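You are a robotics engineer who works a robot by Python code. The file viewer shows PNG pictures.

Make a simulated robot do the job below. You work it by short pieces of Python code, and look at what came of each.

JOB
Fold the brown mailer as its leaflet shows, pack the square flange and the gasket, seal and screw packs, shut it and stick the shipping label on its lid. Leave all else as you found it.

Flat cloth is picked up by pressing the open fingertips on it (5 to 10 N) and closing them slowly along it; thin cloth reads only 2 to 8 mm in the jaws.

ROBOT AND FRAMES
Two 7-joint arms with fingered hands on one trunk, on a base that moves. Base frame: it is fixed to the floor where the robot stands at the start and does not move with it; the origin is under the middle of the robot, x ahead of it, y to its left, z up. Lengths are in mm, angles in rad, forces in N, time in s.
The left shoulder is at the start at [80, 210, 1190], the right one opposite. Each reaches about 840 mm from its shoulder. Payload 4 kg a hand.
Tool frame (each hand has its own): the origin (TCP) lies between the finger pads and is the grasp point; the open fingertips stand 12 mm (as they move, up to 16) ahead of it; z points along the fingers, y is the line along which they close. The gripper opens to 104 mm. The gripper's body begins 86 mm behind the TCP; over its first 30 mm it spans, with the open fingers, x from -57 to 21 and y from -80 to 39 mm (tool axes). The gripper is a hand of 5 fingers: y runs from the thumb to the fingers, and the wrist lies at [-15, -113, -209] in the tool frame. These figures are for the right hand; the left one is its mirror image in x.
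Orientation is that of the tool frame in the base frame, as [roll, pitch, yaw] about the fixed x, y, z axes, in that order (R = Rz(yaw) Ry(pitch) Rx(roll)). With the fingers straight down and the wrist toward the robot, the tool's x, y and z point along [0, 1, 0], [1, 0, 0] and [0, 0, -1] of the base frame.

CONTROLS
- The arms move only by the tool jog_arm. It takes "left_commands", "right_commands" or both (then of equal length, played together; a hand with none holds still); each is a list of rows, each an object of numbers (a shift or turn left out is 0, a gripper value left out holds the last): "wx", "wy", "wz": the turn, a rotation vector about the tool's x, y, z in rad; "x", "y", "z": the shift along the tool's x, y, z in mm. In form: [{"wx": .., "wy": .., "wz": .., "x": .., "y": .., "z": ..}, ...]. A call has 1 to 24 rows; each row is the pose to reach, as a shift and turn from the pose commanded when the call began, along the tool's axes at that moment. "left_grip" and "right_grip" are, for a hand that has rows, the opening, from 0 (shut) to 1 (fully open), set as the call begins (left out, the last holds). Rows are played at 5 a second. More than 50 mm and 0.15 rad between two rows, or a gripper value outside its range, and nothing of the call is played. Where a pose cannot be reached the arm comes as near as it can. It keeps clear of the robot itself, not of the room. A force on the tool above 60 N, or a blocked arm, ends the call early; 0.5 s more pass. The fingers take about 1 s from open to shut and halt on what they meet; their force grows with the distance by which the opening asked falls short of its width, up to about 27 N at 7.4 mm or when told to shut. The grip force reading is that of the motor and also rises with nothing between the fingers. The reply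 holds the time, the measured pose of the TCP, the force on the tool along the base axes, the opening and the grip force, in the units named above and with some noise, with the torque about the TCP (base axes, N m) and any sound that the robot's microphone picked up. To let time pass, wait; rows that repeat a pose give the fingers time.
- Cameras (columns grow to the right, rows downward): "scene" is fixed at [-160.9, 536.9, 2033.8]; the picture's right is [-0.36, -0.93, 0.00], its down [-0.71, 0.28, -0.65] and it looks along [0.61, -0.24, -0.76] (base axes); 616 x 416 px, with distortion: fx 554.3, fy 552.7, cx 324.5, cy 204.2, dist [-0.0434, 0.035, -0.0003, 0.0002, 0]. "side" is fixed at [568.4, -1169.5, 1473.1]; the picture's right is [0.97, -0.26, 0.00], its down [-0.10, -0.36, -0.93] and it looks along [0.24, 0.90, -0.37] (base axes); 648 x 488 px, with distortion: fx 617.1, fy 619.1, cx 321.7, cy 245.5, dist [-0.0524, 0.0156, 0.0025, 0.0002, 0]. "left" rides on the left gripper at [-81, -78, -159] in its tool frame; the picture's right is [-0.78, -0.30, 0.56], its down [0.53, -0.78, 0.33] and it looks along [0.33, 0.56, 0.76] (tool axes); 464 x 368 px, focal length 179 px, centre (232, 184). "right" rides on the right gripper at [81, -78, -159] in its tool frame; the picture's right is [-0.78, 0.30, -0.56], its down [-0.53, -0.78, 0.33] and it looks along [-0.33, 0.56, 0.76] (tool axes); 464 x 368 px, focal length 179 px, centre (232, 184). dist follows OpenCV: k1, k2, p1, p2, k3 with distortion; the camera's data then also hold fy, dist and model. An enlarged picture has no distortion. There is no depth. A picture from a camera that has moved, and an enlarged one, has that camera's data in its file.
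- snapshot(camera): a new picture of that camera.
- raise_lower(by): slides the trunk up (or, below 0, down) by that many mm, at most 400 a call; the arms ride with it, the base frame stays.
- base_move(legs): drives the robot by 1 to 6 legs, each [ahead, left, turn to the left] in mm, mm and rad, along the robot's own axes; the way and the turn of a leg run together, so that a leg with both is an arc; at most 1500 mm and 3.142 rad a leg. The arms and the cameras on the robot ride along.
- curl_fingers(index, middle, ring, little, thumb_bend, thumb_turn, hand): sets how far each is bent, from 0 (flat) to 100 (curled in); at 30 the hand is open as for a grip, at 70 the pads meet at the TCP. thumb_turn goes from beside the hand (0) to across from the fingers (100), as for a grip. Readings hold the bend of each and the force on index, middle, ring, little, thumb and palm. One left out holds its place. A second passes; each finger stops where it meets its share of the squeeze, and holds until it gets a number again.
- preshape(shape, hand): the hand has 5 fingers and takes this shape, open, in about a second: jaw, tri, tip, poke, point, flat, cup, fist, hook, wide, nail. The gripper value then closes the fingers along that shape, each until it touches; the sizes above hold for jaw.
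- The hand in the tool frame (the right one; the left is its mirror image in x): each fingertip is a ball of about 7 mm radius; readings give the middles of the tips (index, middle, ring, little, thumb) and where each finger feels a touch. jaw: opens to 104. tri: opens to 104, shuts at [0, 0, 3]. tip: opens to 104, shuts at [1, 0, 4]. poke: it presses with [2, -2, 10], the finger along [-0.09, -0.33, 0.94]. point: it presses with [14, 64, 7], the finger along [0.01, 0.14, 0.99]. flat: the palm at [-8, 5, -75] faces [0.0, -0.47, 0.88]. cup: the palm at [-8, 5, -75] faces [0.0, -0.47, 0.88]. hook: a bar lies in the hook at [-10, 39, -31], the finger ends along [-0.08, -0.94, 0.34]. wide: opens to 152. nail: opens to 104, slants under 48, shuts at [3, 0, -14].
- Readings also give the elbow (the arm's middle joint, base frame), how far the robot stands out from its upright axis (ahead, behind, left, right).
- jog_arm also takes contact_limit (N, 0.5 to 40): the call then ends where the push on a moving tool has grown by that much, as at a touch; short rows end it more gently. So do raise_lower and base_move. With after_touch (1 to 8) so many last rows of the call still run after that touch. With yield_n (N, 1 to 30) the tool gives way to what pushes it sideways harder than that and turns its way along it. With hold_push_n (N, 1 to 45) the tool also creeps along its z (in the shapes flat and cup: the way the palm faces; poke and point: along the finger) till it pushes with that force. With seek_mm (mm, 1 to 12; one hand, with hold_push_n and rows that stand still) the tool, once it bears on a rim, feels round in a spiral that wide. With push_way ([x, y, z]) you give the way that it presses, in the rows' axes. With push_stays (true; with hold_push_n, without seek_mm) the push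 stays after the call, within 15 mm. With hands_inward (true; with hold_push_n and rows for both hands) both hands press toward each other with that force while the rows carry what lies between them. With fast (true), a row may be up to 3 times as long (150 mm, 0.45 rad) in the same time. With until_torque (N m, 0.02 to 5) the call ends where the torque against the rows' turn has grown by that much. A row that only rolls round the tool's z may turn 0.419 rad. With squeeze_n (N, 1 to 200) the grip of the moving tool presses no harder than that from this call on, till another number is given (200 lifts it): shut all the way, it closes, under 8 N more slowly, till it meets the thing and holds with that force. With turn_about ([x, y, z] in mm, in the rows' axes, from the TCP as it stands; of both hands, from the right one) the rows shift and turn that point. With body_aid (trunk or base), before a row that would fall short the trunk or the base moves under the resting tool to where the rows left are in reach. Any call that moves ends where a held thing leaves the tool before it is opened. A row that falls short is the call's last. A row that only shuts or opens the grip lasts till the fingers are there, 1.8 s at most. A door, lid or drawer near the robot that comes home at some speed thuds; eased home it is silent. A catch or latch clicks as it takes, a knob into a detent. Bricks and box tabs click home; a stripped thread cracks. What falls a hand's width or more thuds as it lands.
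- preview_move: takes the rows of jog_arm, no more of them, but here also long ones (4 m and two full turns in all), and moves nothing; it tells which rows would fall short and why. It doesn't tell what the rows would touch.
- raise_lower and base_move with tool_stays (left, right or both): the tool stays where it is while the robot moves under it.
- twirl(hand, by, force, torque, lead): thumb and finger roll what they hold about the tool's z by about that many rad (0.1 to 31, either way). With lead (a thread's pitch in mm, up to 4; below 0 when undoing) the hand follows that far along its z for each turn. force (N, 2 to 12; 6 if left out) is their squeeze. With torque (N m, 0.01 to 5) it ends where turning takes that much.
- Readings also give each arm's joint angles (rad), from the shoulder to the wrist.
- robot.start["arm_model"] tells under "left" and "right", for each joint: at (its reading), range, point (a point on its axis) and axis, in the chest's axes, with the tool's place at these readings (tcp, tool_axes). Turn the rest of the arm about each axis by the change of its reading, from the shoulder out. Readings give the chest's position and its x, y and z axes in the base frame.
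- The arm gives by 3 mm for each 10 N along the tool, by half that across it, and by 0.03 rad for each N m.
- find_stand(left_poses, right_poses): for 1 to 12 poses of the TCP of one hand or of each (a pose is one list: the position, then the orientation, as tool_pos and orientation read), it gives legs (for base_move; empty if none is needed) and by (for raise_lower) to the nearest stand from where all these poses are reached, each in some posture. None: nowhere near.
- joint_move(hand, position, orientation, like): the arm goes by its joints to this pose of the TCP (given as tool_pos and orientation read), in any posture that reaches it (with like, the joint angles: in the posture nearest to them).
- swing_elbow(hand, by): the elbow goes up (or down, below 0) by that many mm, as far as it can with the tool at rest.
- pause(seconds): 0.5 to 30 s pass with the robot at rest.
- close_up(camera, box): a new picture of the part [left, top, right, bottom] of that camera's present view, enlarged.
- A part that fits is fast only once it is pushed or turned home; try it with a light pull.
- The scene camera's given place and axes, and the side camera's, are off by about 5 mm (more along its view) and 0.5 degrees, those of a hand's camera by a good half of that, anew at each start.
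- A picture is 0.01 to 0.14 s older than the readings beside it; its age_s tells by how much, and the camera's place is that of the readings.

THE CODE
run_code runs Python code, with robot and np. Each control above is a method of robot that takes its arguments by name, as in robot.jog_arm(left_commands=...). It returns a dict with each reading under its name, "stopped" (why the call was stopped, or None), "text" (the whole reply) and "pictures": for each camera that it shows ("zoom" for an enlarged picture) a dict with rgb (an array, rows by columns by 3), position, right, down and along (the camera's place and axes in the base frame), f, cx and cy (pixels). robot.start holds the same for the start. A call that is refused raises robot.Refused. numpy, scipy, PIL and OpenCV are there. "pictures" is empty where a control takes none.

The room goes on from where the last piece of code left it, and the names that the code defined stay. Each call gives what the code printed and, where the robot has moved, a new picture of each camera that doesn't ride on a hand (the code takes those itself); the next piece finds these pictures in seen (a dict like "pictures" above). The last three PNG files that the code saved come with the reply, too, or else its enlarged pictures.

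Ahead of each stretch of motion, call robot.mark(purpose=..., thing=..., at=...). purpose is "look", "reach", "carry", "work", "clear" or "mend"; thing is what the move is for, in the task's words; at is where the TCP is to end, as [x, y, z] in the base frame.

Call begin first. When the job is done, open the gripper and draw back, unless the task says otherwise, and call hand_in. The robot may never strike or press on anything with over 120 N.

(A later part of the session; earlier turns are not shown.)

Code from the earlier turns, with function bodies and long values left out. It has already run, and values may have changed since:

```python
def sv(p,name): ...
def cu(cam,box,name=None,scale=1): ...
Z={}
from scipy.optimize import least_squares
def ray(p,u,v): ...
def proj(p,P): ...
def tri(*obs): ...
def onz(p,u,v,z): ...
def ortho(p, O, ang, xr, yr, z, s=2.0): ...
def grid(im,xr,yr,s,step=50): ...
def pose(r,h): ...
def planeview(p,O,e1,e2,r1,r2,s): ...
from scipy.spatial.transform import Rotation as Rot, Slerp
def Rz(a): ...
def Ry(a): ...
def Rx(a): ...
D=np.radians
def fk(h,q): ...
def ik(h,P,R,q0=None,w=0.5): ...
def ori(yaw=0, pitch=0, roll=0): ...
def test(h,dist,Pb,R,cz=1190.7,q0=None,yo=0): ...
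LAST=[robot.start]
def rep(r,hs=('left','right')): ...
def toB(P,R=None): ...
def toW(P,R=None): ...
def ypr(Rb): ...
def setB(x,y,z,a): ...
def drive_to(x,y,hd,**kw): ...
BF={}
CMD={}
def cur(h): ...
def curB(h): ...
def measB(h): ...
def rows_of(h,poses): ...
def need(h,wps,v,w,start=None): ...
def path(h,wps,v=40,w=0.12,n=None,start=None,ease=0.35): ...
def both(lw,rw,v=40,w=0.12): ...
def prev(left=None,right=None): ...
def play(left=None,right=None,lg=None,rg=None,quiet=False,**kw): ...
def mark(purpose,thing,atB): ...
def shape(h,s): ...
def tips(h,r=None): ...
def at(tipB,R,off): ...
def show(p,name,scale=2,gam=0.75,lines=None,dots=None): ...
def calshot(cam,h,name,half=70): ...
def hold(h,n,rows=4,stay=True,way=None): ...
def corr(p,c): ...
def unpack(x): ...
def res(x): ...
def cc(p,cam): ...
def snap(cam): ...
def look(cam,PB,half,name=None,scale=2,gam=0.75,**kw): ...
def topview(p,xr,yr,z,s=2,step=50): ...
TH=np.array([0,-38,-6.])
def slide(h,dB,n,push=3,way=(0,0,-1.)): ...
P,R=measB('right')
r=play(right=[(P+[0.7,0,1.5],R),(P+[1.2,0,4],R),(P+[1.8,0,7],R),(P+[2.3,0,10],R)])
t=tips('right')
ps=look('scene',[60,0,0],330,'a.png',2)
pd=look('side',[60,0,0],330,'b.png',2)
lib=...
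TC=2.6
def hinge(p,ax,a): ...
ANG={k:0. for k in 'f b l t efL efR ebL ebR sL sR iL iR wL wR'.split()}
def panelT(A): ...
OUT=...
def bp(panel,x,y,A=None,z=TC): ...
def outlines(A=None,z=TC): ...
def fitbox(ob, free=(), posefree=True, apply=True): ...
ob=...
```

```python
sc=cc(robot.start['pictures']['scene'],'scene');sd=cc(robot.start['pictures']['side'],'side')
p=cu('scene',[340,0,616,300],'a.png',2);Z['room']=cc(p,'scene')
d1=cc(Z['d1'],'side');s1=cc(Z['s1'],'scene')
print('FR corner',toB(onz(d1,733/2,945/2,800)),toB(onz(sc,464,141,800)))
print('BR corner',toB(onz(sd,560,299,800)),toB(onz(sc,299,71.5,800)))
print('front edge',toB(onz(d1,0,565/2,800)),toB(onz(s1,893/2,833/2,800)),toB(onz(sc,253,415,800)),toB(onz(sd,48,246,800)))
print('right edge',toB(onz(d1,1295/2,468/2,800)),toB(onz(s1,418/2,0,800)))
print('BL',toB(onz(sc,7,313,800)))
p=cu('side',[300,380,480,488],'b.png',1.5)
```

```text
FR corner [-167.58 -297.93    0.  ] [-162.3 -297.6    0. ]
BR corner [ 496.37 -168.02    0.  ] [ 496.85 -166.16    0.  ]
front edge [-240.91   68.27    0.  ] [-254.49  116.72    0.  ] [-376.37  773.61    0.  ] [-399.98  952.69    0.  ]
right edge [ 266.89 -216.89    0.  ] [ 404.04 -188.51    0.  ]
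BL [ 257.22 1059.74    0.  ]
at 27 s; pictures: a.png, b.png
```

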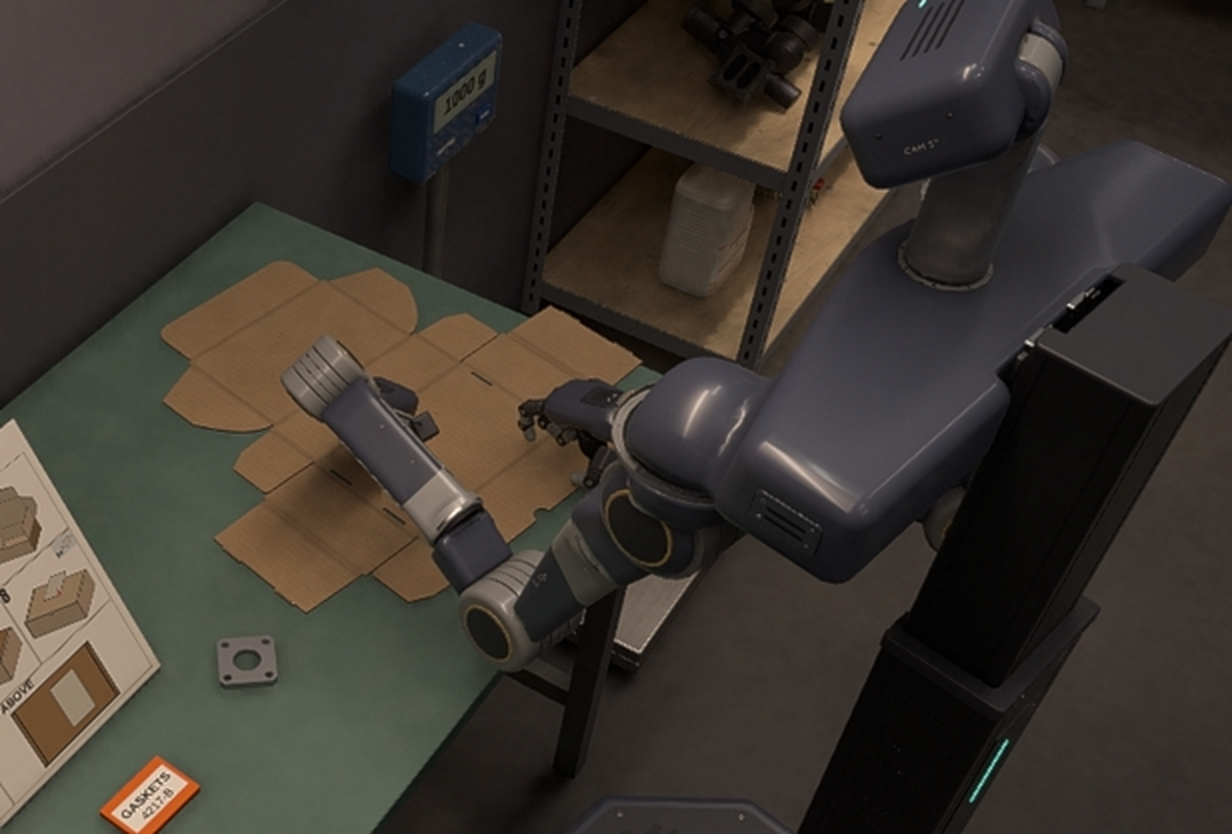

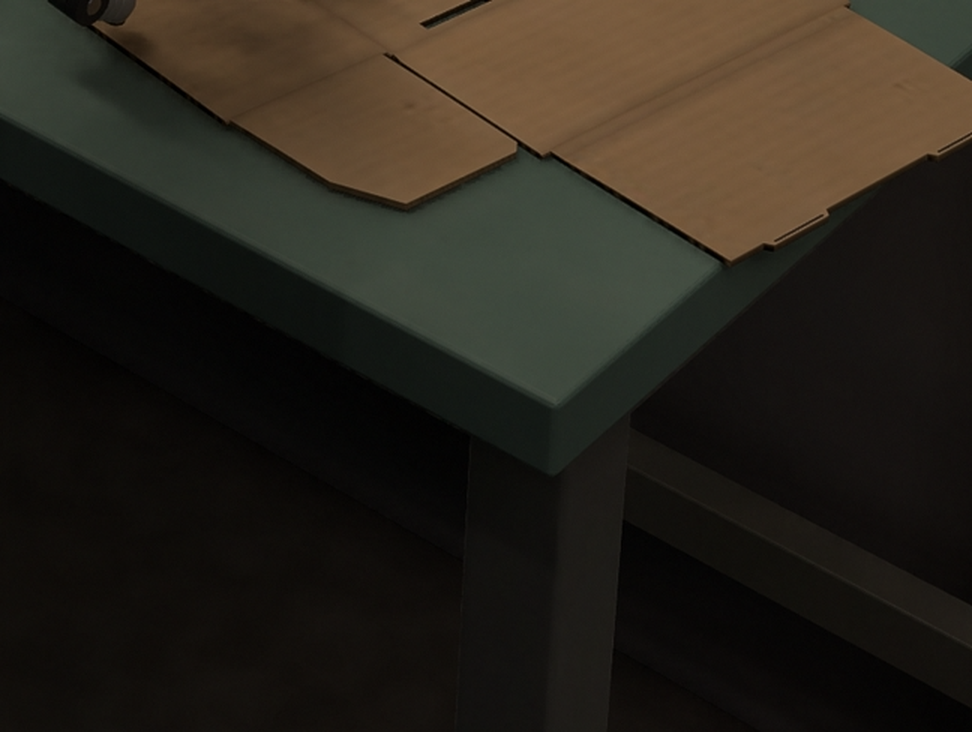

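```python
TO=toW([-165,-298,0]);TA=BF['a']+D(10.9)
def toT(PB): return (toW(PB)-TO)@Rz(TA)
def T2B(PT): return toB(np.array(PT,float)@Rz(TA).T+TO)
def robB():
    x,y,h=LAST[0]['robot x, y, heading'];return toB([x,y,800])[:2],np.degrees(h-BF['a'])
print(robB(),np.degrees(TA))
def test2(h,stand,pose_,q0=None,cz=1190.5,pr=True):
    Rr=Rz(D(stand[2]));P=Rr.T@(np.array(pose_[0])-[stand[0],stand[1],cz-800]);q,e,er=ik(h,P,Rr.T@pose_[1],q0)
    pts=fk(h,q)[2]@Rr.T+[stand[0],stand[1],cz-800]
    if pr: print(h,np.array(pose_[0]).round(0),'q',q,'err %.1f %.3f'%(e,er),'elbow',pts[3].round(0),'wrist',pts[5].round(0))
    return q
IF=np.array([14,106,-20.])
for stand in [(-400,-40,15),(-400,-50,8)]:
    q=None
    for ph,pt in [(-3,30),(30,28),(60,24),(90,18),(125,12)]:
        a=D(ph);tip=np.array([79+72*np.cos(a)+8*np.sin(a),-95,72*np.sin(a)-8*np.cos(a)])
        q=test2('right',stand,at(tip,ori(88,pt),IF),q)
    test2('left',stand,(np.array([-35,-30,12.]),ori(-25,12)))
    test2('right',stand,at((-140,-60,-8),ori(25,25),TH))
    test2('right',stand,at((-40,-60,62),ori(25,25),TH))
    print()
```

```text
(array([-503.06,    4.07]), np.float64(-0.7517181365623572)) 33.42411435153364
right [ 162. -177.  -82.] q [ 0.49  0.77  0.57  0.36  0.59 -1.71 -2.17] err 0.0 0.000 elbow [ -76. -256.  165.] wrist [ 170. -380.   42.]
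right [ 156. -180.  -38.] q [ 0.38  0.69  0.59  0.7   0.64 -1.86 -2.01] err 0.0 0.000 elbow [ -92. -232.  149.] wrist [ 164. -378.   93.]
right [ 133. -184.   -3.] q [ 0.29  0.6   0.6   1.02  0.67 -1.98 -1.86] err 0.0 0.000 elbow [-115. -216.  134.] wrist [ 141. -373.  142.]
right [  98. -190.   20.] q [ 0.41  0.46  0.31  1.31  0.84 -2.01 -1.67] err 0.0 0.000 elbow [-155. -234.  113.] wrist [ 107. -363.  184.]
right [  55. -195.   22.] q [ 0.6   0.32  0.03  1.53  0.89 -2.01 -1.57] err 0.0 0.000 elbow [-199. -247.  100.] wrist [  64. -350.  203.]
left [-35. -30.  12.] q [-0.47 -0.05 -0.35  1.89 -0.12 -1.    0.13] err 0.0 0.000 elbow [-410.  196.   92.] wrist [-169.   49.  193.]
right [-106.  -44.    3.] q [-0.89 -0.75 -0.16  2.11 -1.21 -0.85  1.41] err 0.0 0.000 elbow [-357. -425.  185.] wrist [-273. -139.  144.]
right [ -6. -44.  73.] q [-0.3  -0.51 -0.1   2.27 -0.33 -0.71  0.31] err 0.0 0.000 elbow [-408. -311.  138.] wrist [-173. -139.  214.]

right [ 162. -177.  -82.] q [ 0.36  0.88  0.61  0.16  0.53 -1.59 -2.19] err 0.0 0.000 elbow [ -76. -285.  187.] wrist [ 170. -380.   42.]
right [ 156. -180.  -38.] q [ 0.21  0.76  0.64  0.59  0.58 -1.78 -2.01] err 0.0 0.000 elbow [ -98. -249.  163.] wrist [ 164. -378.   93.]
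right [ 133. -184.   -3.] q [ 0.1   0.66  0.66  0.94  0.61 -1.92 -1.86] err 0.0 0.000 elbow [-122. -229.  145.] wrist [ 141. -373.  142.]
right [  98. -190.   20.] q [ 0.04  0.55  0.61  1.24  0.65 -2.01 -1.72] err 0.0 0.000 elbow [-152. -222.  127.] wrist [ 107. -363.  184.]
right [  55. -195.   22.] q [ 0.14  0.39  0.38  1.47  0.75 -2.01 -1.6 ] err 0.0 0.000 elbow [-198. -240.  106.] wrist [  64. -350.  203.]
left [-35. -30.  12.] q [-0.37 -0.16 -0.31  1.98 -0.13 -0.97  0.1 ] err 0.0 0.000 elbow [-417.  190.   98.] wrist [-169.   49.  193.]
right [-106.  -44.    3.] q [-0.74 -0.65 -0.23  2.08 -1.1  -0.71  1.17] err 0.0 0.000 elbow [-415. -403.  164.] wrist [-273. -139.  144.]
right [ -6. -44.  73.] q [-0.39 -0.36 -0.15  2.19 -0.34 -0.79  0.31] err 0.0 0.000 elbow [-398. -313.  116.] wrist [-173. -139.  214.]
at 27 s; pictures: none, as the robot has not moved
```

```python
mark('reach','brown mailer',[-35,-30,30])
STAND=np.array([-395-75,-45-145]);SH=12.
def R2Bnow(Pr,Rr):
    (x,y),h=robB();Q=Rz(D(h));return (Q@np.array(Pr,float)+[x,y,0],Q@Rr)
Q=Rz(D(SH)).T
PLh=R2Bnow(Q@(np.array([-35,-30,45.])-[*STAND,0]),Q@ori(-25,12))
PRh=R2Bnow(Q@(np.array([140-75,-320-145,60.])-[*STAND,0]),Q@ori(85,28))
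print(PLh[0],PRh[0])
P,R=measB('left');P2,R2=measB('right')
m=both([(P+[-4,-2,20],R),PLh],[(P2+[5,-40,40],ori(10,17)),PRh],v=45,w=0.13);print(len(m['left']))
r=prev(**m)
if 'every row' in r['text']:
    play(**m)
    r=robot.curl_fingers(index=0,middle=0,ring=0,little=0,thumb_bend=100,thumb_turn=90,hand='right');LAST[0]=r
    print(r['right_fingertips'],r['right_bend'])
    S=toW([*STAND,0]);r=drive_to(S[0],S[1],BF['a']+D(SH));CMD.clear();rep(r);print(robB())
    t=tips('right');look('side',measB('right')[0]+[0,0,50],160,'a.png')
```

```text
[-43.48  64.11  45.  ] [ -41.96 -382.23   60.  ]
12
preview: every row is in reach
left fingertips at the last pose, as now bent (base frame): [[892.0, -13.0, 838.0], [882.0, 1.0, 886.0], [882.0, 18.0, 893.0], [882.0, 30.0, 899.0], [881.0, -14.0, 880.0]]
right fingertips at the last pose, as now bent (base frame): [[1064.0, -393.0, 883.0], [1077.0, -448.0, 902.0], [1094.0, -453.0, 907.0], [1105.0, -456.0, 913.0], [1070.0, -459.0, 849.0]]
t 30.8 stopped: None
  left B [-44.7  63.8  40.8] ypr [-37.7  11.7   0.1] F [ 0.4 -0.2  1. ] w 0.0 gf 0.1 ff [0.0, 0.0, 0.0, 0.0, 0.0, 0.1]
  right B [ -41.  -383.7   59.9] ypr [72.3 28.1 -0.7] F [-0.   0.8  0.3] w 60.1 gf 0.0 ff [0.0, 0.0, 0.0, 0.0, 0.0, 0.0]
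[[9.5, 75.9, -11.6], [-10.1, 12.1, -19.0], [-26.9, 4.5, -27.7], [-39.9, -0.1, -37.8], [14.6, 34.2, -30.8]] [20.0, 75.0, 78.0, 81.0, 100.0, 90.0]
t 34.3 stopped: None
  left B [-35.2 -34.7  40.9] ypr [-25.   11.7  -0.1] F [-0.3  0.4  0.7] w 0.0 gf 0.0 ff [0.0, 0.0, 0.1, 0.0, 0.0, 0.0]
  right B [  65.7 -470.6   60.8] ypr [84.8 28.  -0.8] F [-0.2  0.4  0.6] w 49.1 gf 0.2 ff [0.1, 0.0, 0.0, 0.0, 0.1, 0.1]
(array([-476.16, -196.54]), np.float64(11.967944915341917))
at 34 s; pictures: scene, side, a.png
```

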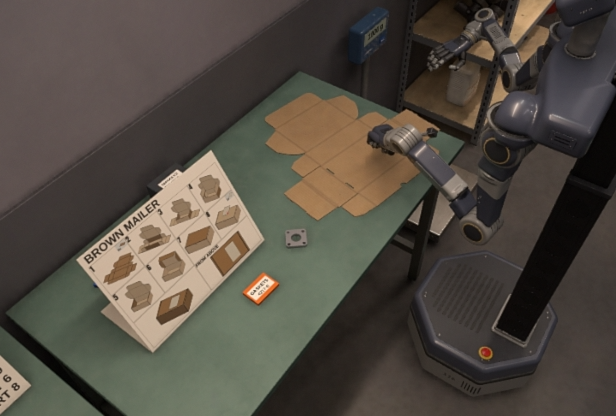

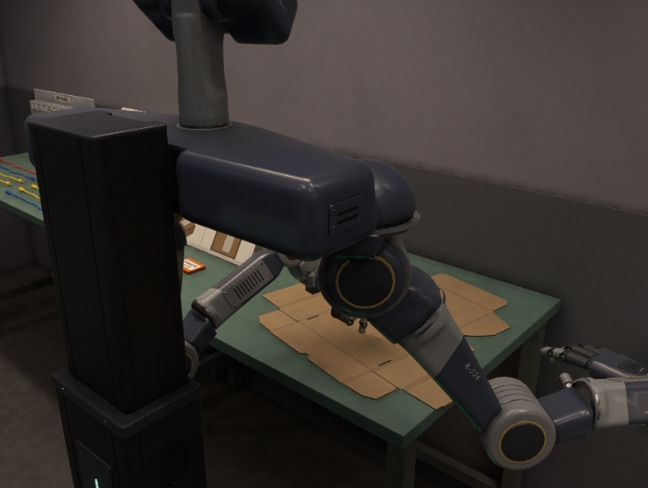

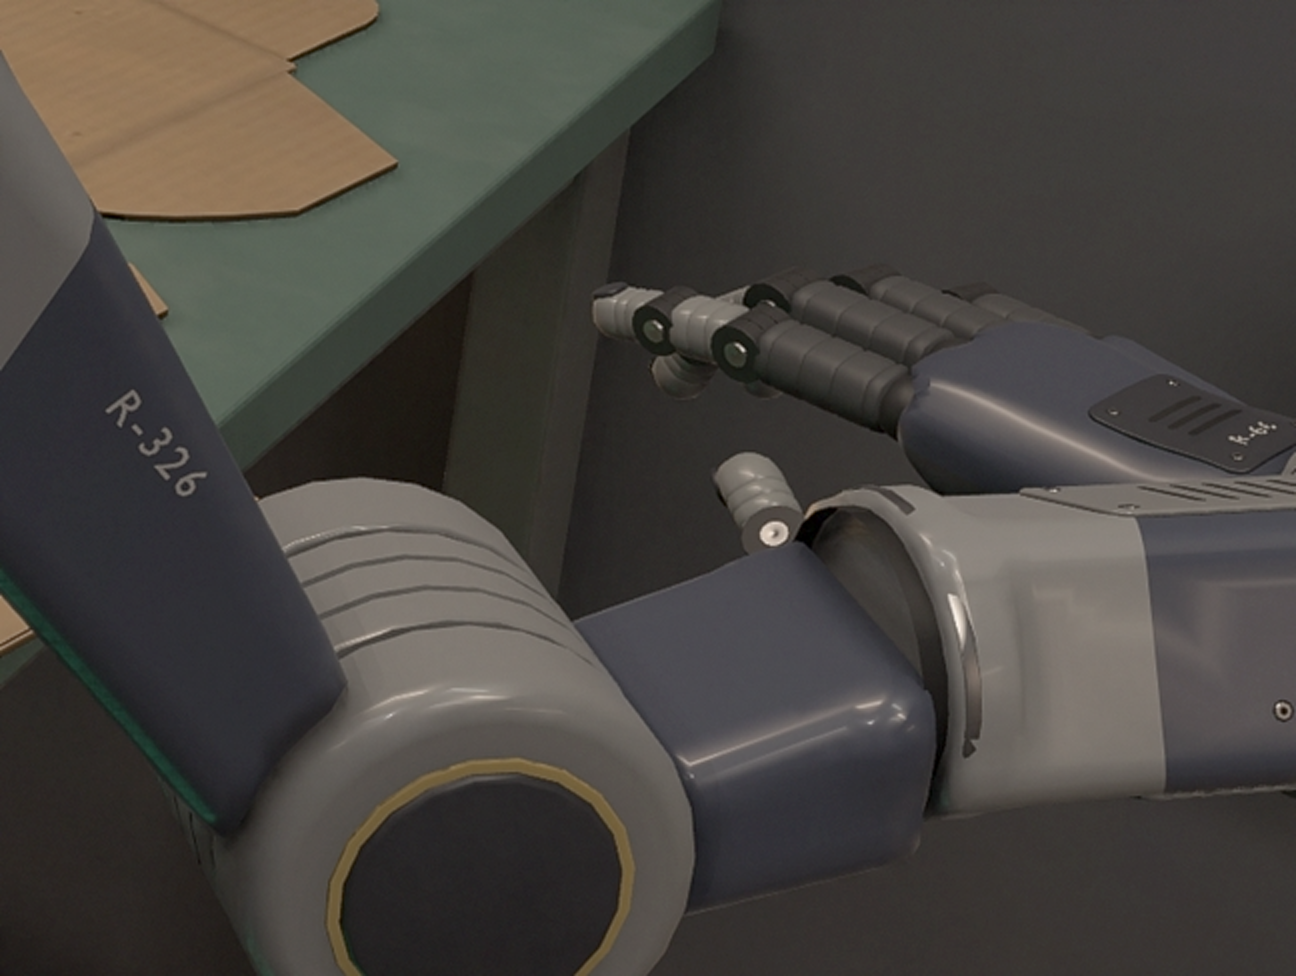

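```python
r=LAST[0];print(r['right_fingertips'],r['right_bend'],r['right_shape'])
mark('work','brown mailer',[-110,-175,14])
RL=ori(-25,12)
r=play(left=path('left',[(np.array([-35,-33,20.]),RL)],n=3),quiet=True)
r=play(left=path('left',[(np.array([-35,-33,6.]),RL)],v=3,ease=0),contact_limit=4)
print(tips('left')[0])
P,R=measB('left')
pp=path('left',[(P+[-75,-145,0],R)],v=16,ease=0.6,start=(P,R));print(len(pp));r=prev(left=pp)
```

```text
[[11.9, 95.0, -25.1], [-10.7, 82.2, -6.5], [-29.9, 71.1, -12.0], [-48.1, 59.0, -27.8], [32.1, 38.8, -41.7]] [0.0, 17.0, 22.0, 28.0, 100.0, 19.0] fingers
   off left 6.9 0.003
t 37.8 stopped: stopped in row 5 (left hand): the force on the tool changed by as much as was asked; the commanded pose now lies on the row's line, as far along as the tool got
  left B [-32.7 -30.9  12.1] ypr [-25.   12.    0.2] F [-0.3 -0.4  1.7] w 0.0 gf 0.2 ff [1.7, 0.0, 0.0, 0.0, 0.0, 0.0]
[-32.55 -32.81   8.71]
13
preview: every row is in reach
left fingertips at the last pose, as now bent (base frame): [[927.0, -262.0, 810.0], [912.0, -251.0, 858.0], [908.0, -235.0, 865.0], [906.0, -222.0, 870.0], [914.0, -266.0, 852.0]]
at 38 s; pictures: scene, side
```

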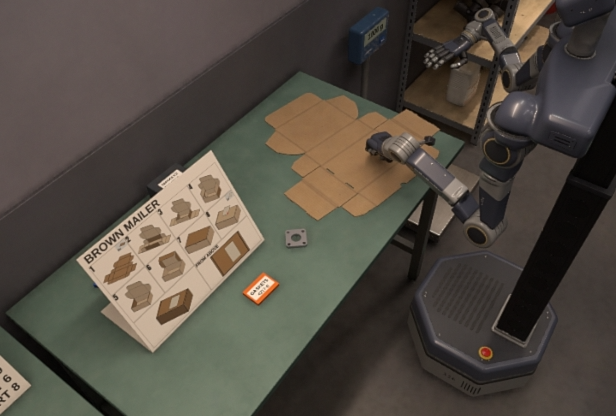

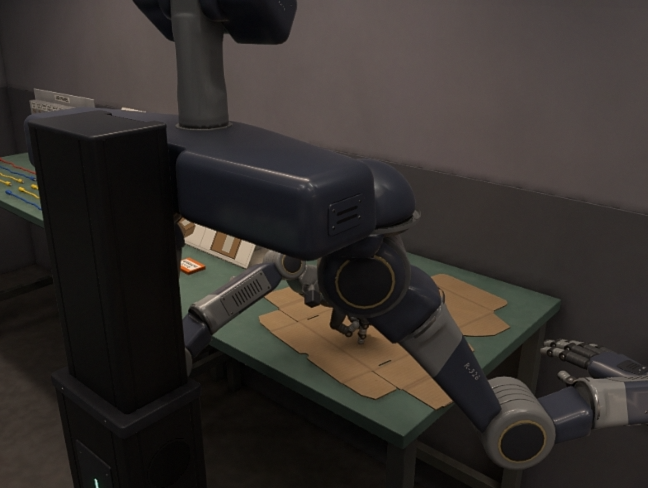

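```python
def drag(h,dB,n,push=10,lead=2,stay=True,turn=0.):
    P,R=pose(LAST[0],h);d=R.T@(BF['R']@np.array(dB,float));w=R.T@np.array([0,0,-1.])
    u=np.arange(1,n+1)/n;u=0.4*u+0.6*(3*u*u-2*u**3);u=np.r_[np.zeros(lead),u]
    rows=[dict(x=float(d[0]*k),y=float(d[1]*k),z=float(d[2]*k),wx=float(-w[0]*k*turn),wy=float(-w[1]*k*turn),wz=float(-w[2]*k*turn)) for k in u]
    kw=dict(push_stays=True) if stay else {}
    r=robot.jog_arm(**{h+'_commands':rows},hold_push_n=push,push_way=[float(x) for x in w],**kw);CMD[h]=None;rep(r);return r
r=drag('left',[-75,-145,0],14,10)
print(r['right_fingertips'],r['right_bend'],tips('left')[0])
ps=look('scene',[0,-145,0],330,'a.png',2)
pd=look('side',[0,-145,0],330,'b.png',2)
```

```text
t 41.5 stopped: None
  left B [-108.  -175.2   12. ] ypr [-24.7  12.5   0.2] F [0.7 4.7 9.2] w 0.0 gf 0.1 ff [13.2, 0.1, 0.1, 0.1, 0.1, 0.1]
  right B [  65.4 -470.2   61. ] ypr [84.8 28.  -0.8] F [-0.2  0.3  0.3] w 50.6 gf 0.0 ff [0.0, 0.0, 0.0, 0.0, 0.0, 0.1]
[[11.9, 95.0, -25.1], [-10.7, 105.8, -20.3], [-32.1, 98.2, -24.6], [-54.9, 76.3, -37.0], [38.7, 41.2, -48.2]] [0.0, 0.0, 0.0, 0.0, 96.0, 7.0] [-108.26 -176.99   10.16]
at 42 s; pictures: scene, side, a.png, b.png
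```

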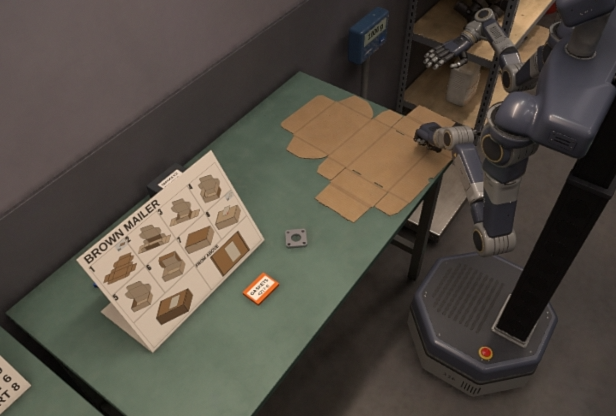

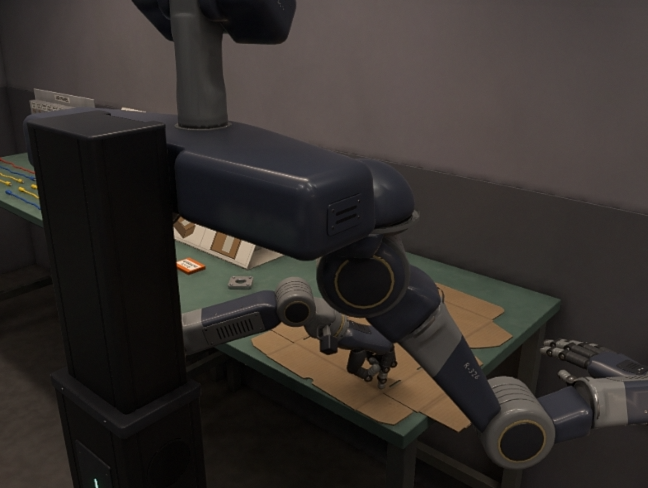

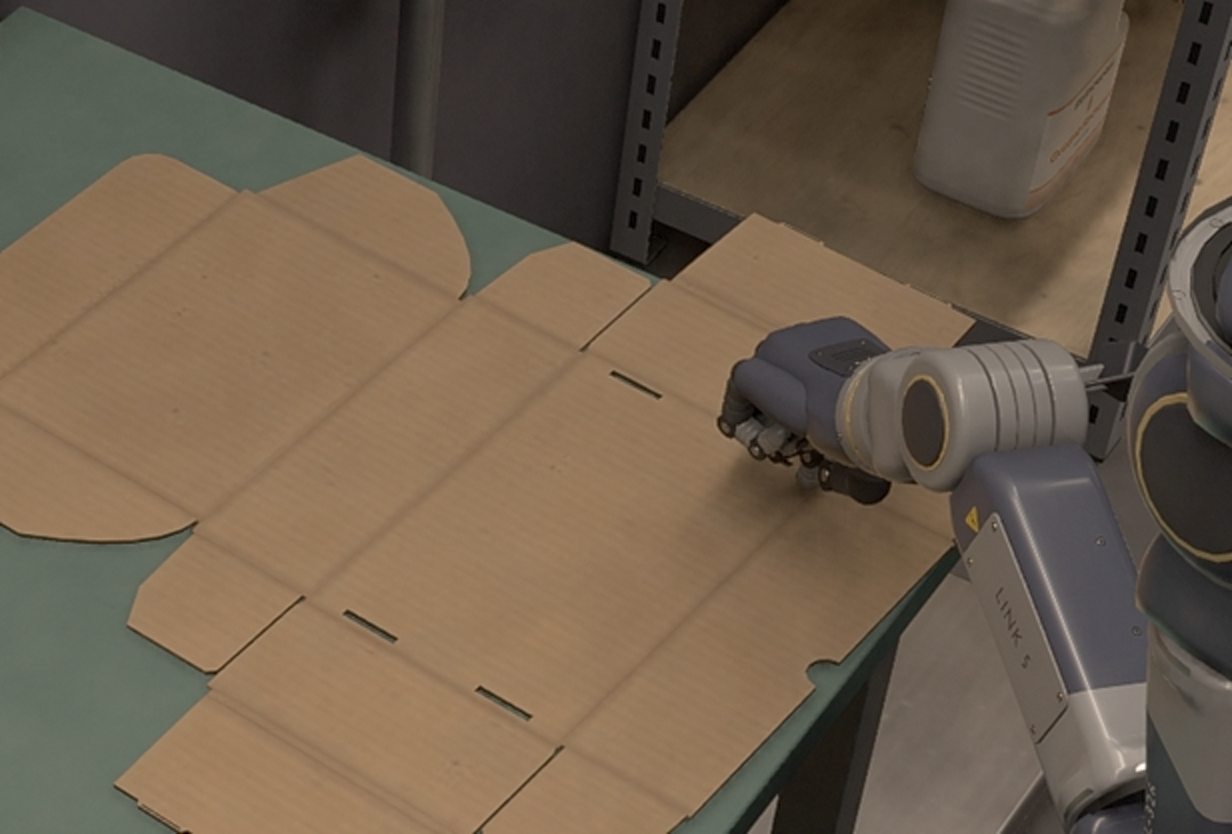

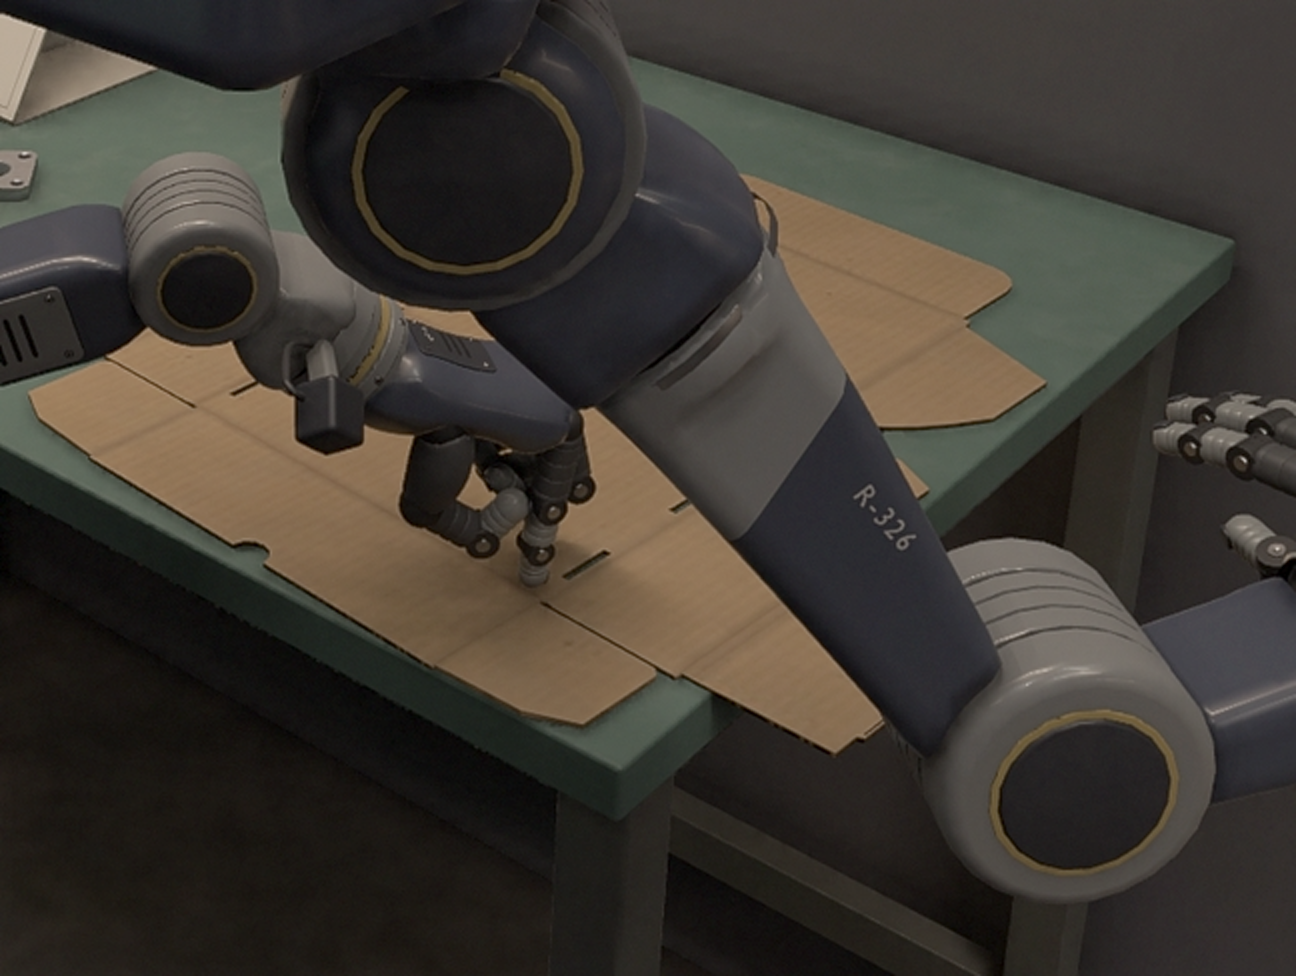

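```python
print(LAST[0].get('left_touch'),LAST[0]['left_fingertips'][0])
ob=[(ps,2,'base',-41.8,119.2,TC,504,703),(ps,2,'base',41.8,119.2,TC,371,626),(ps,2,'base',41.8,-119.2,TC,636,385),(ps,2,'wR',279.5,-181.6,TC,360,155),(ps,2,'iR',73,-283.6,TC,753,213),(ps,2,'iL',73,283.6,TC,115,783),
(pd,2,'base',-41.8,-119.2,TC,586,564),(pd,2,'wR',279.5,-181.6,TC,1047,383),(pd,2,'iR',-73,-283.6,TC,835,751),(pd,2,'efR',-138,-196.5,TC,584,722),(pd,2,'efL',-138,196.5,TC,30,392)]
fitbox(ob,['f'])
def where():
    print('box in table frame',toT([0,0,0]).round(1),'yaw vs table %.1f'%np.degrees(BF['a']-TA),'corner in B',T2B([0,0,0]).round(0),'robot',robB())
where();print(tips('left')[0]);print(tips('right'))
```

```text
[[-5.0, 4.0, 11.1], None, None, None, None] [-1.7, 0.1, 1.9]
shift [-46.62 -59.77] turn 6.24 {'f': np.float64(2.0)} res [0.3 0.5 0.2 0.7 0.5 0.3 1.  0.7 1.1 0.6 0.4]
box in table frame [161.3 211.6   0. ] yaw vs table -4.7 corner in B [-144. -224.    0.] robot (array([-441.81,  -89.17]), np.float64(5.726048925894316))
[ -74.02 -109.82   10.16]
[[  69.04 -346.98  127.61]
 [  93.56 -340.05  128.71]
 [ 112.73 -352.96  129.2 ]
 [ 129.91 -382.24  130.14]
 [  30.96 -398.65  122.43]]
at 42 s; pictures: none, as the robot has not moved
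```

```python
r=robot.curl_fingers(thumb_bend=30,thumb_turn=100,hand='right');LAST[0]=r;print(r['right_fingertips'],r['right_bend'])
mark('mend','brown mailer',[-50,-135,12])
P,R=measB('left');RL=ori(-28,33)
pp=path('left',[(P+[10,10,14],ori(-30,18)),(np.array([-5,-45,20.]),RL)],v=25,w=0.1)
r=prev(left=pp)
r=play(left=pp,quiet=True)
r=play(left=path('left',[(np.array([-5,-45,4.]),RL)],v=3,ease=0),contact_limit=4)
print(tips('left')[0],r.get('left_touch'),r['left_fingertips'][0])
r=hold('left',10,3,stay=False)
print(tips('left')[0],r.get('left_touch'),r['left_fingertips'][0]);print(r['right_fingertips'],r['right_bend'])
```

```text
[[11.9, 95.0, -25.1], [-10.7, 105.8, -20.3], [-32.1, 98.2, -24.6], [-54.9, 76.3, -37.0], [84.8, -49.0, -32.5]] [0.0, 0.0, 0.0, 0.0, 31.0, 35.0]
preview: every row is in reach
left fingertips at the last pose, as now bent (base frame): [[958.0, -173.0, 813.0], [927.0, -162.0, 852.0], [920.0, -146.0, 857.0], [915.0, -134.0, 861.0], [931.0, -177.0, 847.0]]
   off left 6.7 0.008
t 45.6 stopped: stopped in row 4 (left hand): the force on the tool changed by as much as was asked; the commanded pose now lies on the row's line, as far along as the tool got
  left B [ -6.1 -46.8  10.4] ypr [-28.1  32.6  -0.2] F [ 0.4 -0.   1.5] w 0.0 gf 0.1 ff [1.5, 0.0, 0.0, 0.0, 0.0, 0.0]
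[ -4.92 -49.96   8.2 ] [[-2.1, -2.5, 8.4], None, None, None, None] [-2.2, 0.9, 3.2]
t 46.4 stopped: None
  left B [ -5.4 -46.    9.8] ypr [-28.   33.   -0.5] F [-1.9  1.7  9.6] w 0.0 gf 0.0 ff [9.1, 0.0, 0.1, 0.1, 0.1, 0.0]
[ -4.21 -49.11   7.62] [[-3.4, 0.3, 9.1], None, None, None, None] [-2.2, 0.9, 3.2]
[[11.9, 95.0, -25.1], [-10.7, 105.8, -20.3], [-32.1, 98.2, -24.6], [-54.9, 76.3, -37.0], [0.6, -60.0, 1.4]] [0.0, 0.0, 0.0, 0.0, 31.0, 99.0]
at 46 s; pictures: scene, side
```

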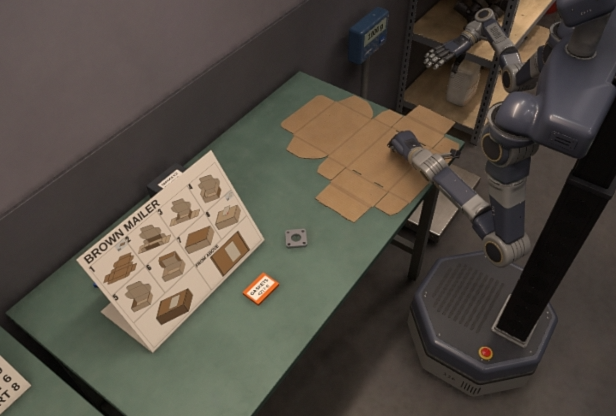

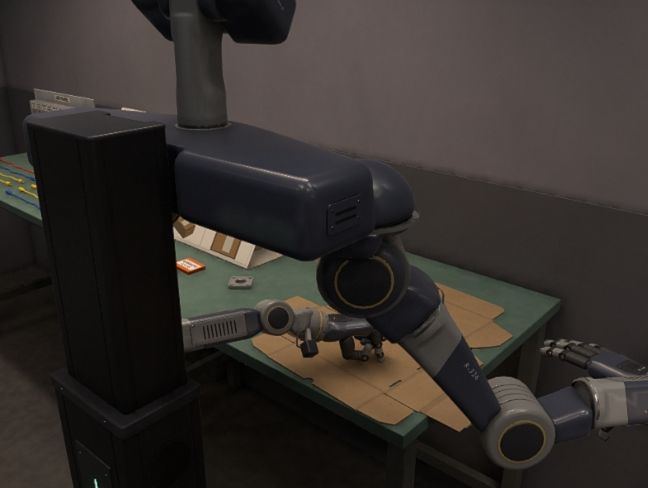

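```python
mark('work','brown mailer',[-53,-141,10])
r=drag('left',[-48,-95,0],10,10,lead=0)
print(tips('left')[0],r.get('left_touch'))
ps=look('scene',[20,-95,0],330,'a.png',2)
pd=look('side',[20,-95,0],330,'b.png',2)
```

```text
t 48.9 stopped: None
  left B [ -51.6 -140.5   10.7] ypr [-28.1  33.2  -0.1] F [ 0.9  3.5 12.3] w 0.0 gf 0.0 ff [11.9, 0.0, 0.0, 0.1, 0.0, 0.1]
  right B [  66.7 -421.3   59.4] ypr [78.6 28.  -0.8] F [-0.8 -0.6  0.2] w 143.6 gf 0.0 ff [0.2, 0.1, 0.0, 0.1, 0.1, 0.1]
[ -52.97 -143.05    7.52] [[-3.3, -3.0, 7.3], None, None, None, None]
at 49 s; pictures: scene, side, a.png, b.png
```

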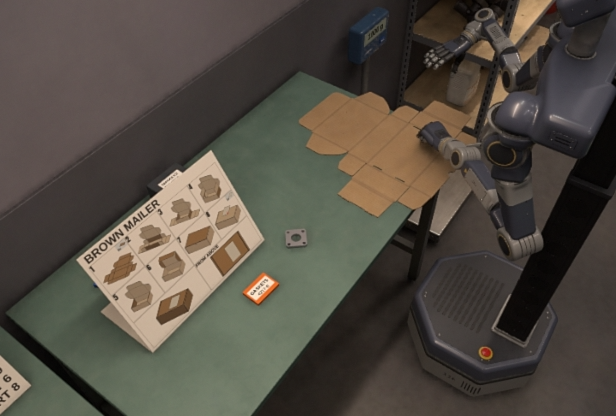

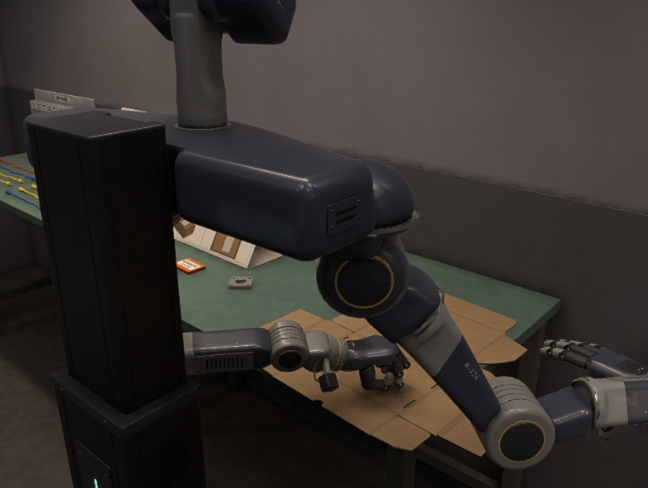

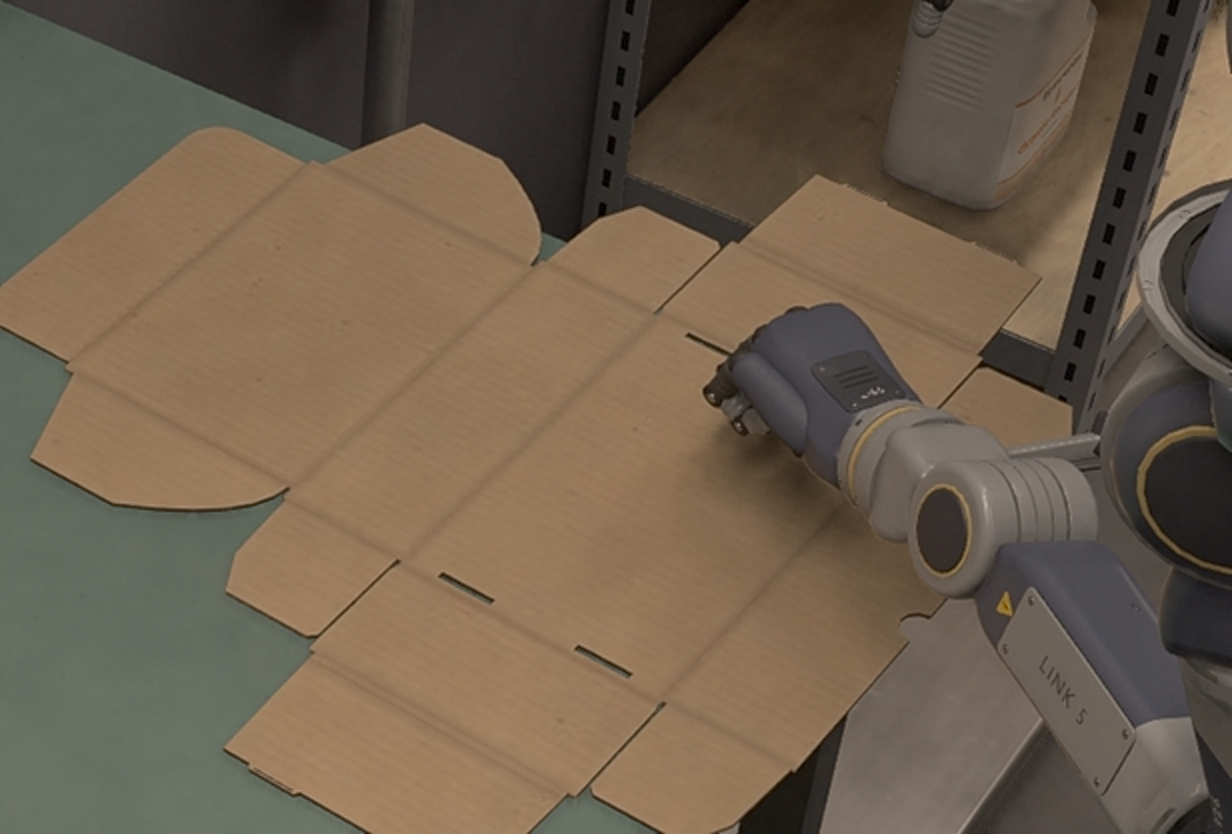

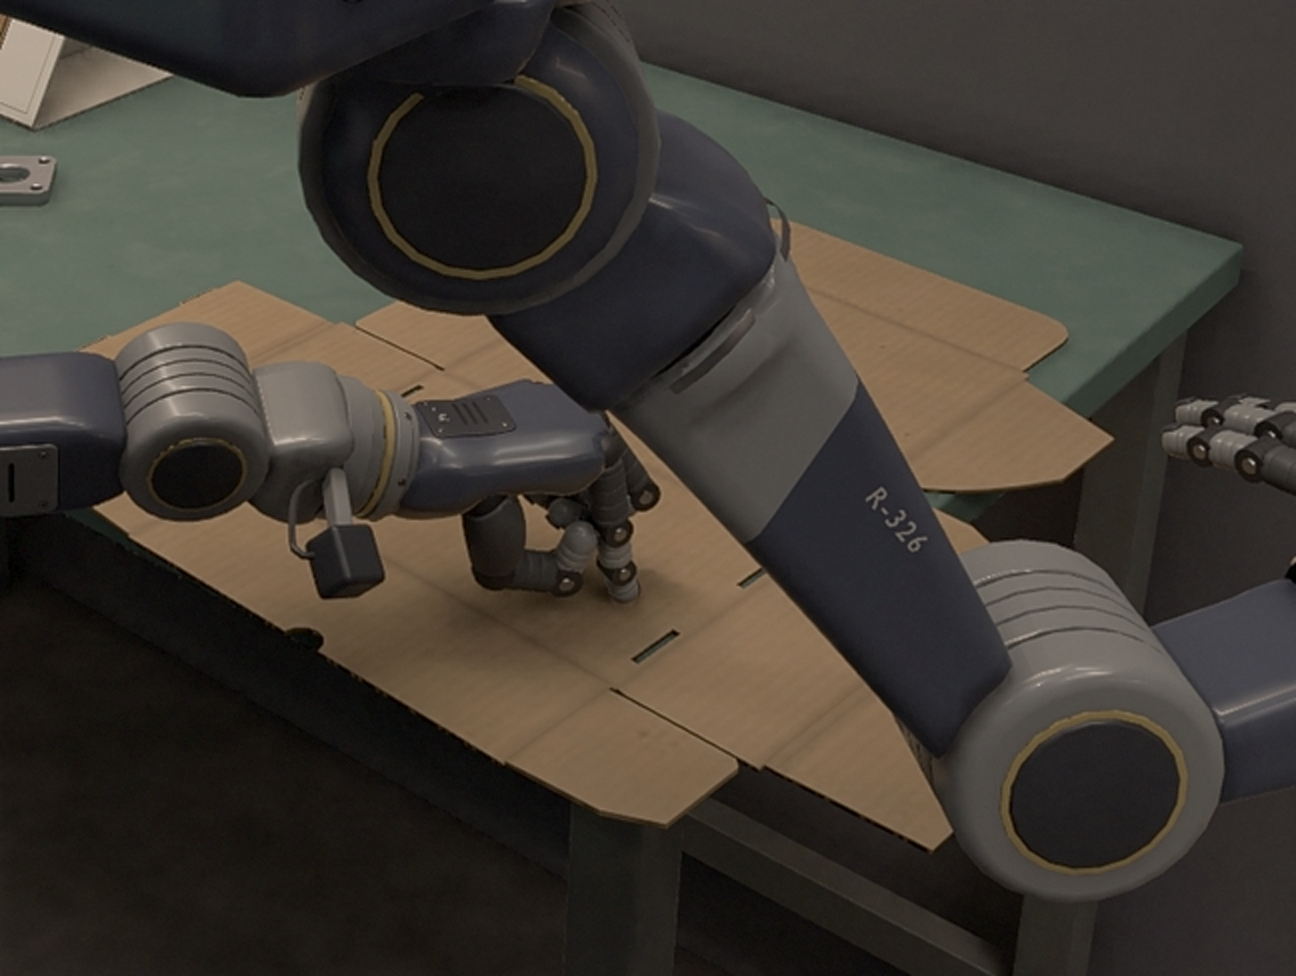

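```python
ob=[(ps,2,'base',-41.8,119.2,TC,603,661),(ps,2,'base',41.8,119.2,TC,466,588),(ps,2,'wL',279.5,181.6,TC,31,458),(ps,2,'wR',279.5,-181.6,TC,422,123),(ps,2,'iR',73,-283.6,TC,818,175),(ps,2,'iR',-73,-283.6,TC,1042,277),(ps,2,'iL',73,283.6,TC,224,747),
(pd,2,'base',-41.8,-119.2,TC,656,646),(pd,2,'wR',279.5,-181.6,TC,1113,437),(pd,2,'iR',-73,-283.6,TC,933,849),(pd,2,'efR',-138,-196.5,TC,667,824),(pd,2,'iL',73,283.6,TC,239,282)]
fitbox(ob,['f','sR'])
where();print(tips('left')[0]);print(tips('right'))
for X in (80,150,220):
    a=T2B([0,0,0]);b_=T2B([500,0,0]);print(X,a[1]+(X-a[0])*(b_[1]-a[1])/(b_[0]-a[0]))
print(LAST[0]['right_joint angles'],toB(LAST[0]['right_elbow']),toB(LAST[0]['left_elbow']))
```

```text
shift [-34.49 -58.29] turn 1.47 {'f': np.float64(1.1), 'sR': np.float64(0.3)} res [0.4 0.3 0.4 0.8 1.2 0.4 0.3 0.6 1.1 0.4 0.5 0.7]
box in table frame [122.2 156.2   0. ] yaw vs table -3.2 corner in B [-113. -163.    0.] robot (array([-408.03,  -20.5 ]), np.float64(4.2562865852158955))
[-20.65 -84.25   7.52]
[[  96.03 -292.37  126.01]
 [ 120.71 -286.06  127.11]
 [ 139.54 -299.46  127.6 ]
 [ 155.96 -329.17  128.54]
 [  79.64 -416.33   30.  ]]
80 -152.03583584983787
150 -148.13651595961298
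220 -144.23719606938812
[0.859, 0.798, -0.093, 0.799, 1.162, -2.016, -1.778] [-170.31 -366.48  166.1 ] [-446.69  201.11  109.3 ]
at 49 s; pictures: none, as the robot has not moved
```

```python
IF=np.array([11.9,95,-25.1])
def arcb(ph,rad,Y,off=8.5):
    a=D(ph);return np.array([79+rad*np.cos(a)+off*np.sin(a),Y,TC/2+rad*np.sin(a)-off*np.cos(a)])
W=[at((190,-225,50),ori(70,28),IF),at((198,-202,-14),ori(66,28),IF),at((205,-162,-14),ori(65,28),IF),at((205,-162,25),ori(66,27),IF)]
W2=[at(arcb(22,105,-112),ori(74,26),IF),at(arcb(40,78,-100),ori(82,24),IF),at(arcb(65,70,-100),ori(86,20,-15),IF),at(arcb(90,70,-100),ori(86,14,-28),IF),at(arcb(125,70,-100),ori(86,8,-40),IF)]
r=prev(right=W+W2)
(x,y),h=robB();q=LAST[0]['right_joint angles']
for w in W+W2:
    q=test2('right',(x,y,h),w,q);print('    thumb',(w[0]+w[1]@np.array([0.6,-60,1.4])).round(0),'cam',(w[0]+w[1]@np.array([81,-78,-159])).round(0))
```

```text
preview: every row is in reach
right fingertips at the last pose, as now bent (base frame): [[1025.0, -257.0, 864.0], [1040.0, -240.0, 877.0], [1057.0, -243.0, 892.0], [1076.0, -262.0, 913.0], [1117.0, -382.0, 830.0]]
right [ 177. -297.  -17.] q [ 0.64  0.88 -0.08  0.39  1.17 -1.6  -1.92] err 0.0 0.000 elbow [-130. -342.  185.] wrist [ 123. -488.  115.]
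    thumb [ 158. -346.  -46.] cam [  51. -404.   87.]
right [ 180. -273.  -81.] q [ 0.58  0.88 -0.05  0.16  1.2  -1.42 -2.09] err 0.0 0.000 elbow [-124. -332.  185.] wrist [ 113. -460.   51.]
    thumb [ 158. -320. -110.] cam [  47. -371.   23.]
right [ 185. -232.  -81.] q [ 0.51  0.76 -0.04  0.38  1.21 -1.37 -1.96] err 0.0 0.000 elbow [-142. -306.  159.] wrist [ 115. -418.   51.]
    thumb [ 163. -280. -110.] cam [  51. -328.   23.]
right [ 186. -234.  -40.] q [ 0.52  0.71 -0.07  0.6   1.18 -1.45 -1.8 ] err 0.0 0.000 elbow [-152. -303.  151.] wrist [ 120. -419.   94.]
    thumb [ 164. -282.  -69.] cam [  54. -330.   66.]
right [ 170. -187.  -31.] q [ 0.45  0.68 -0.11  0.69  1.17 -1.5  -1.76] err 0.0 0.000 elbow [-153. -290.  146.] wrist [ 132. -377.  107.]
    thumb [ 155. -238.  -59.] cam [  54. -299.   77.]
right [ 145. -177.  -17.] q [ 0.45  0.67 -0.15  0.78  1.15 -1.62 -1.74] err 0.0 0.000 elbow [-156. -290.  144.] wrist [ 134. -366.  128.]
    thumb [ 137. -231.  -42.] cam [  46. -301.   97.]
right [ 129. -183.    9.] q [ 0.5   0.47 -0.15  1.2   1.09 -1.6  -1.76] err 0.0 0.000 elbow [-209. -275.  114.] wrist [  77. -357.  164.]
    thumb [ 124. -239.  -13.] cam [   1. -293.  107.]
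right [ 104. -190.   32.] q [ 0.53  0.26 -0.14  1.57  1.   -1.53 -1.81] err 0.0 0.000 elbow [-264. -253.   96.] wrist [   8. -340.  191.]
    thumb [ 100. -247.   16.] cam [ -49. -280.  113.]
right [  65. -194.   39.] q [ 0.56  0.01 -0.11  1.84  0.94 -1.44 -2.  ] err 0.0 0.000 elbow [-331. -218.   91.] wrist [ -68. -321.  191.]
    thumb [  61. -253.   29.] cam [-105. -269.   97.]
at 49 s; pictures: scene, side
```

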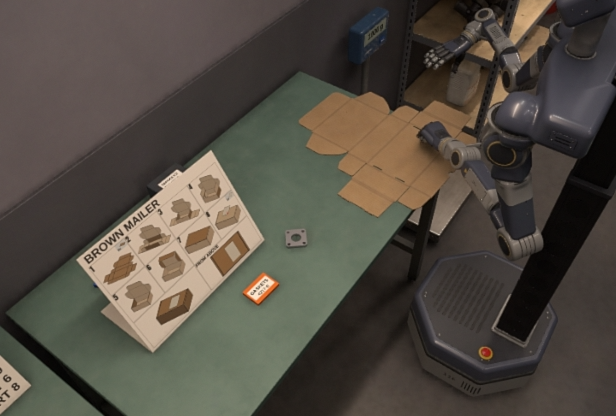

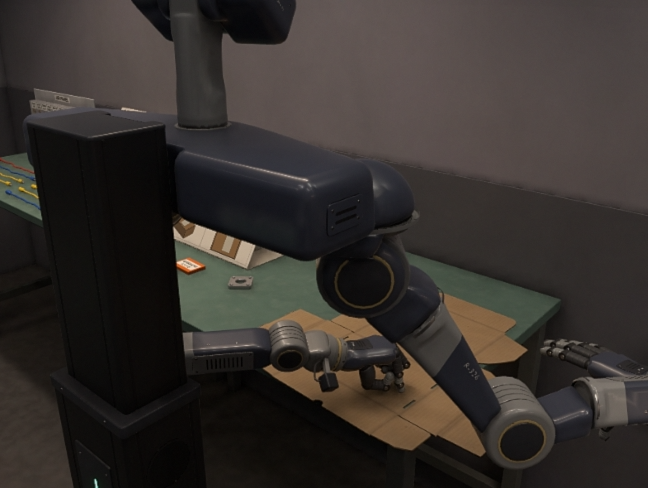

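```python
hold('left',15,2)
mark('reach','brown mailer back wall',W[2][0])
r=play(right=path('right',W[:3],v=28,w=0.1))
print(tips('right')[:2])
if not r['stopped']:
    mark('work','brown mailer back wall',W2[-1][0])
    r=play(right=path('right',[W[3]],v=10))
    print(tips('right')[:2],r.get('right_touch'),r['left_force'],r['left_finger forces'])
ps=look('scene',[120,-30,0],300,'a.png',2,lines=outlines())
pr=look('right',[170,-120,20],170,'b.png',2.5)
```

```text
t 49.8 stopped: None
  left B [-21.8 -83.3   9.8] ypr [-29.5  33.4  -0. ] F [-2.3  5.  14.7] w 0.0 gf 0.1 ff [14.1, 0.0, 0.0, 0.1, 0.0, 0.1]
t 53.1 stopped: None
  right B [ 186.3 -234.   -80.8] ypr [65.2 27.7  0. ] F [ 0.4 -0.3 -0.4] w 143.5 gf 0.2 ff [0.0, 0.0, 0.0, 0.0, 0.0, 0.1]
[[ 205.86 -163.21  -14.48]
 [ 231.91 -161.63  -14.56]]
t 54.5 stopped: None
  right B [ 184.4 -234.   -39.7] ypr [66.  26.9  0.1] F [-0.2 -1.1 -2.9] w 143.7 gf 0.9 ff [2.4, 0.0, 0.0, 0.0, 0.0, 0.0]
[[ 205.25 -161.78   26.45]
 [ 229.38 -160.17   25.42]] [[12.9, 93.5, -40.5], None, None, None, None] [-2.3, 2.4, 14.6] [14.8, 0.0, 0.0, 0.1, 0.1, 0.0]
at 55 s; pictures: scene, side, a.png, b.png
```

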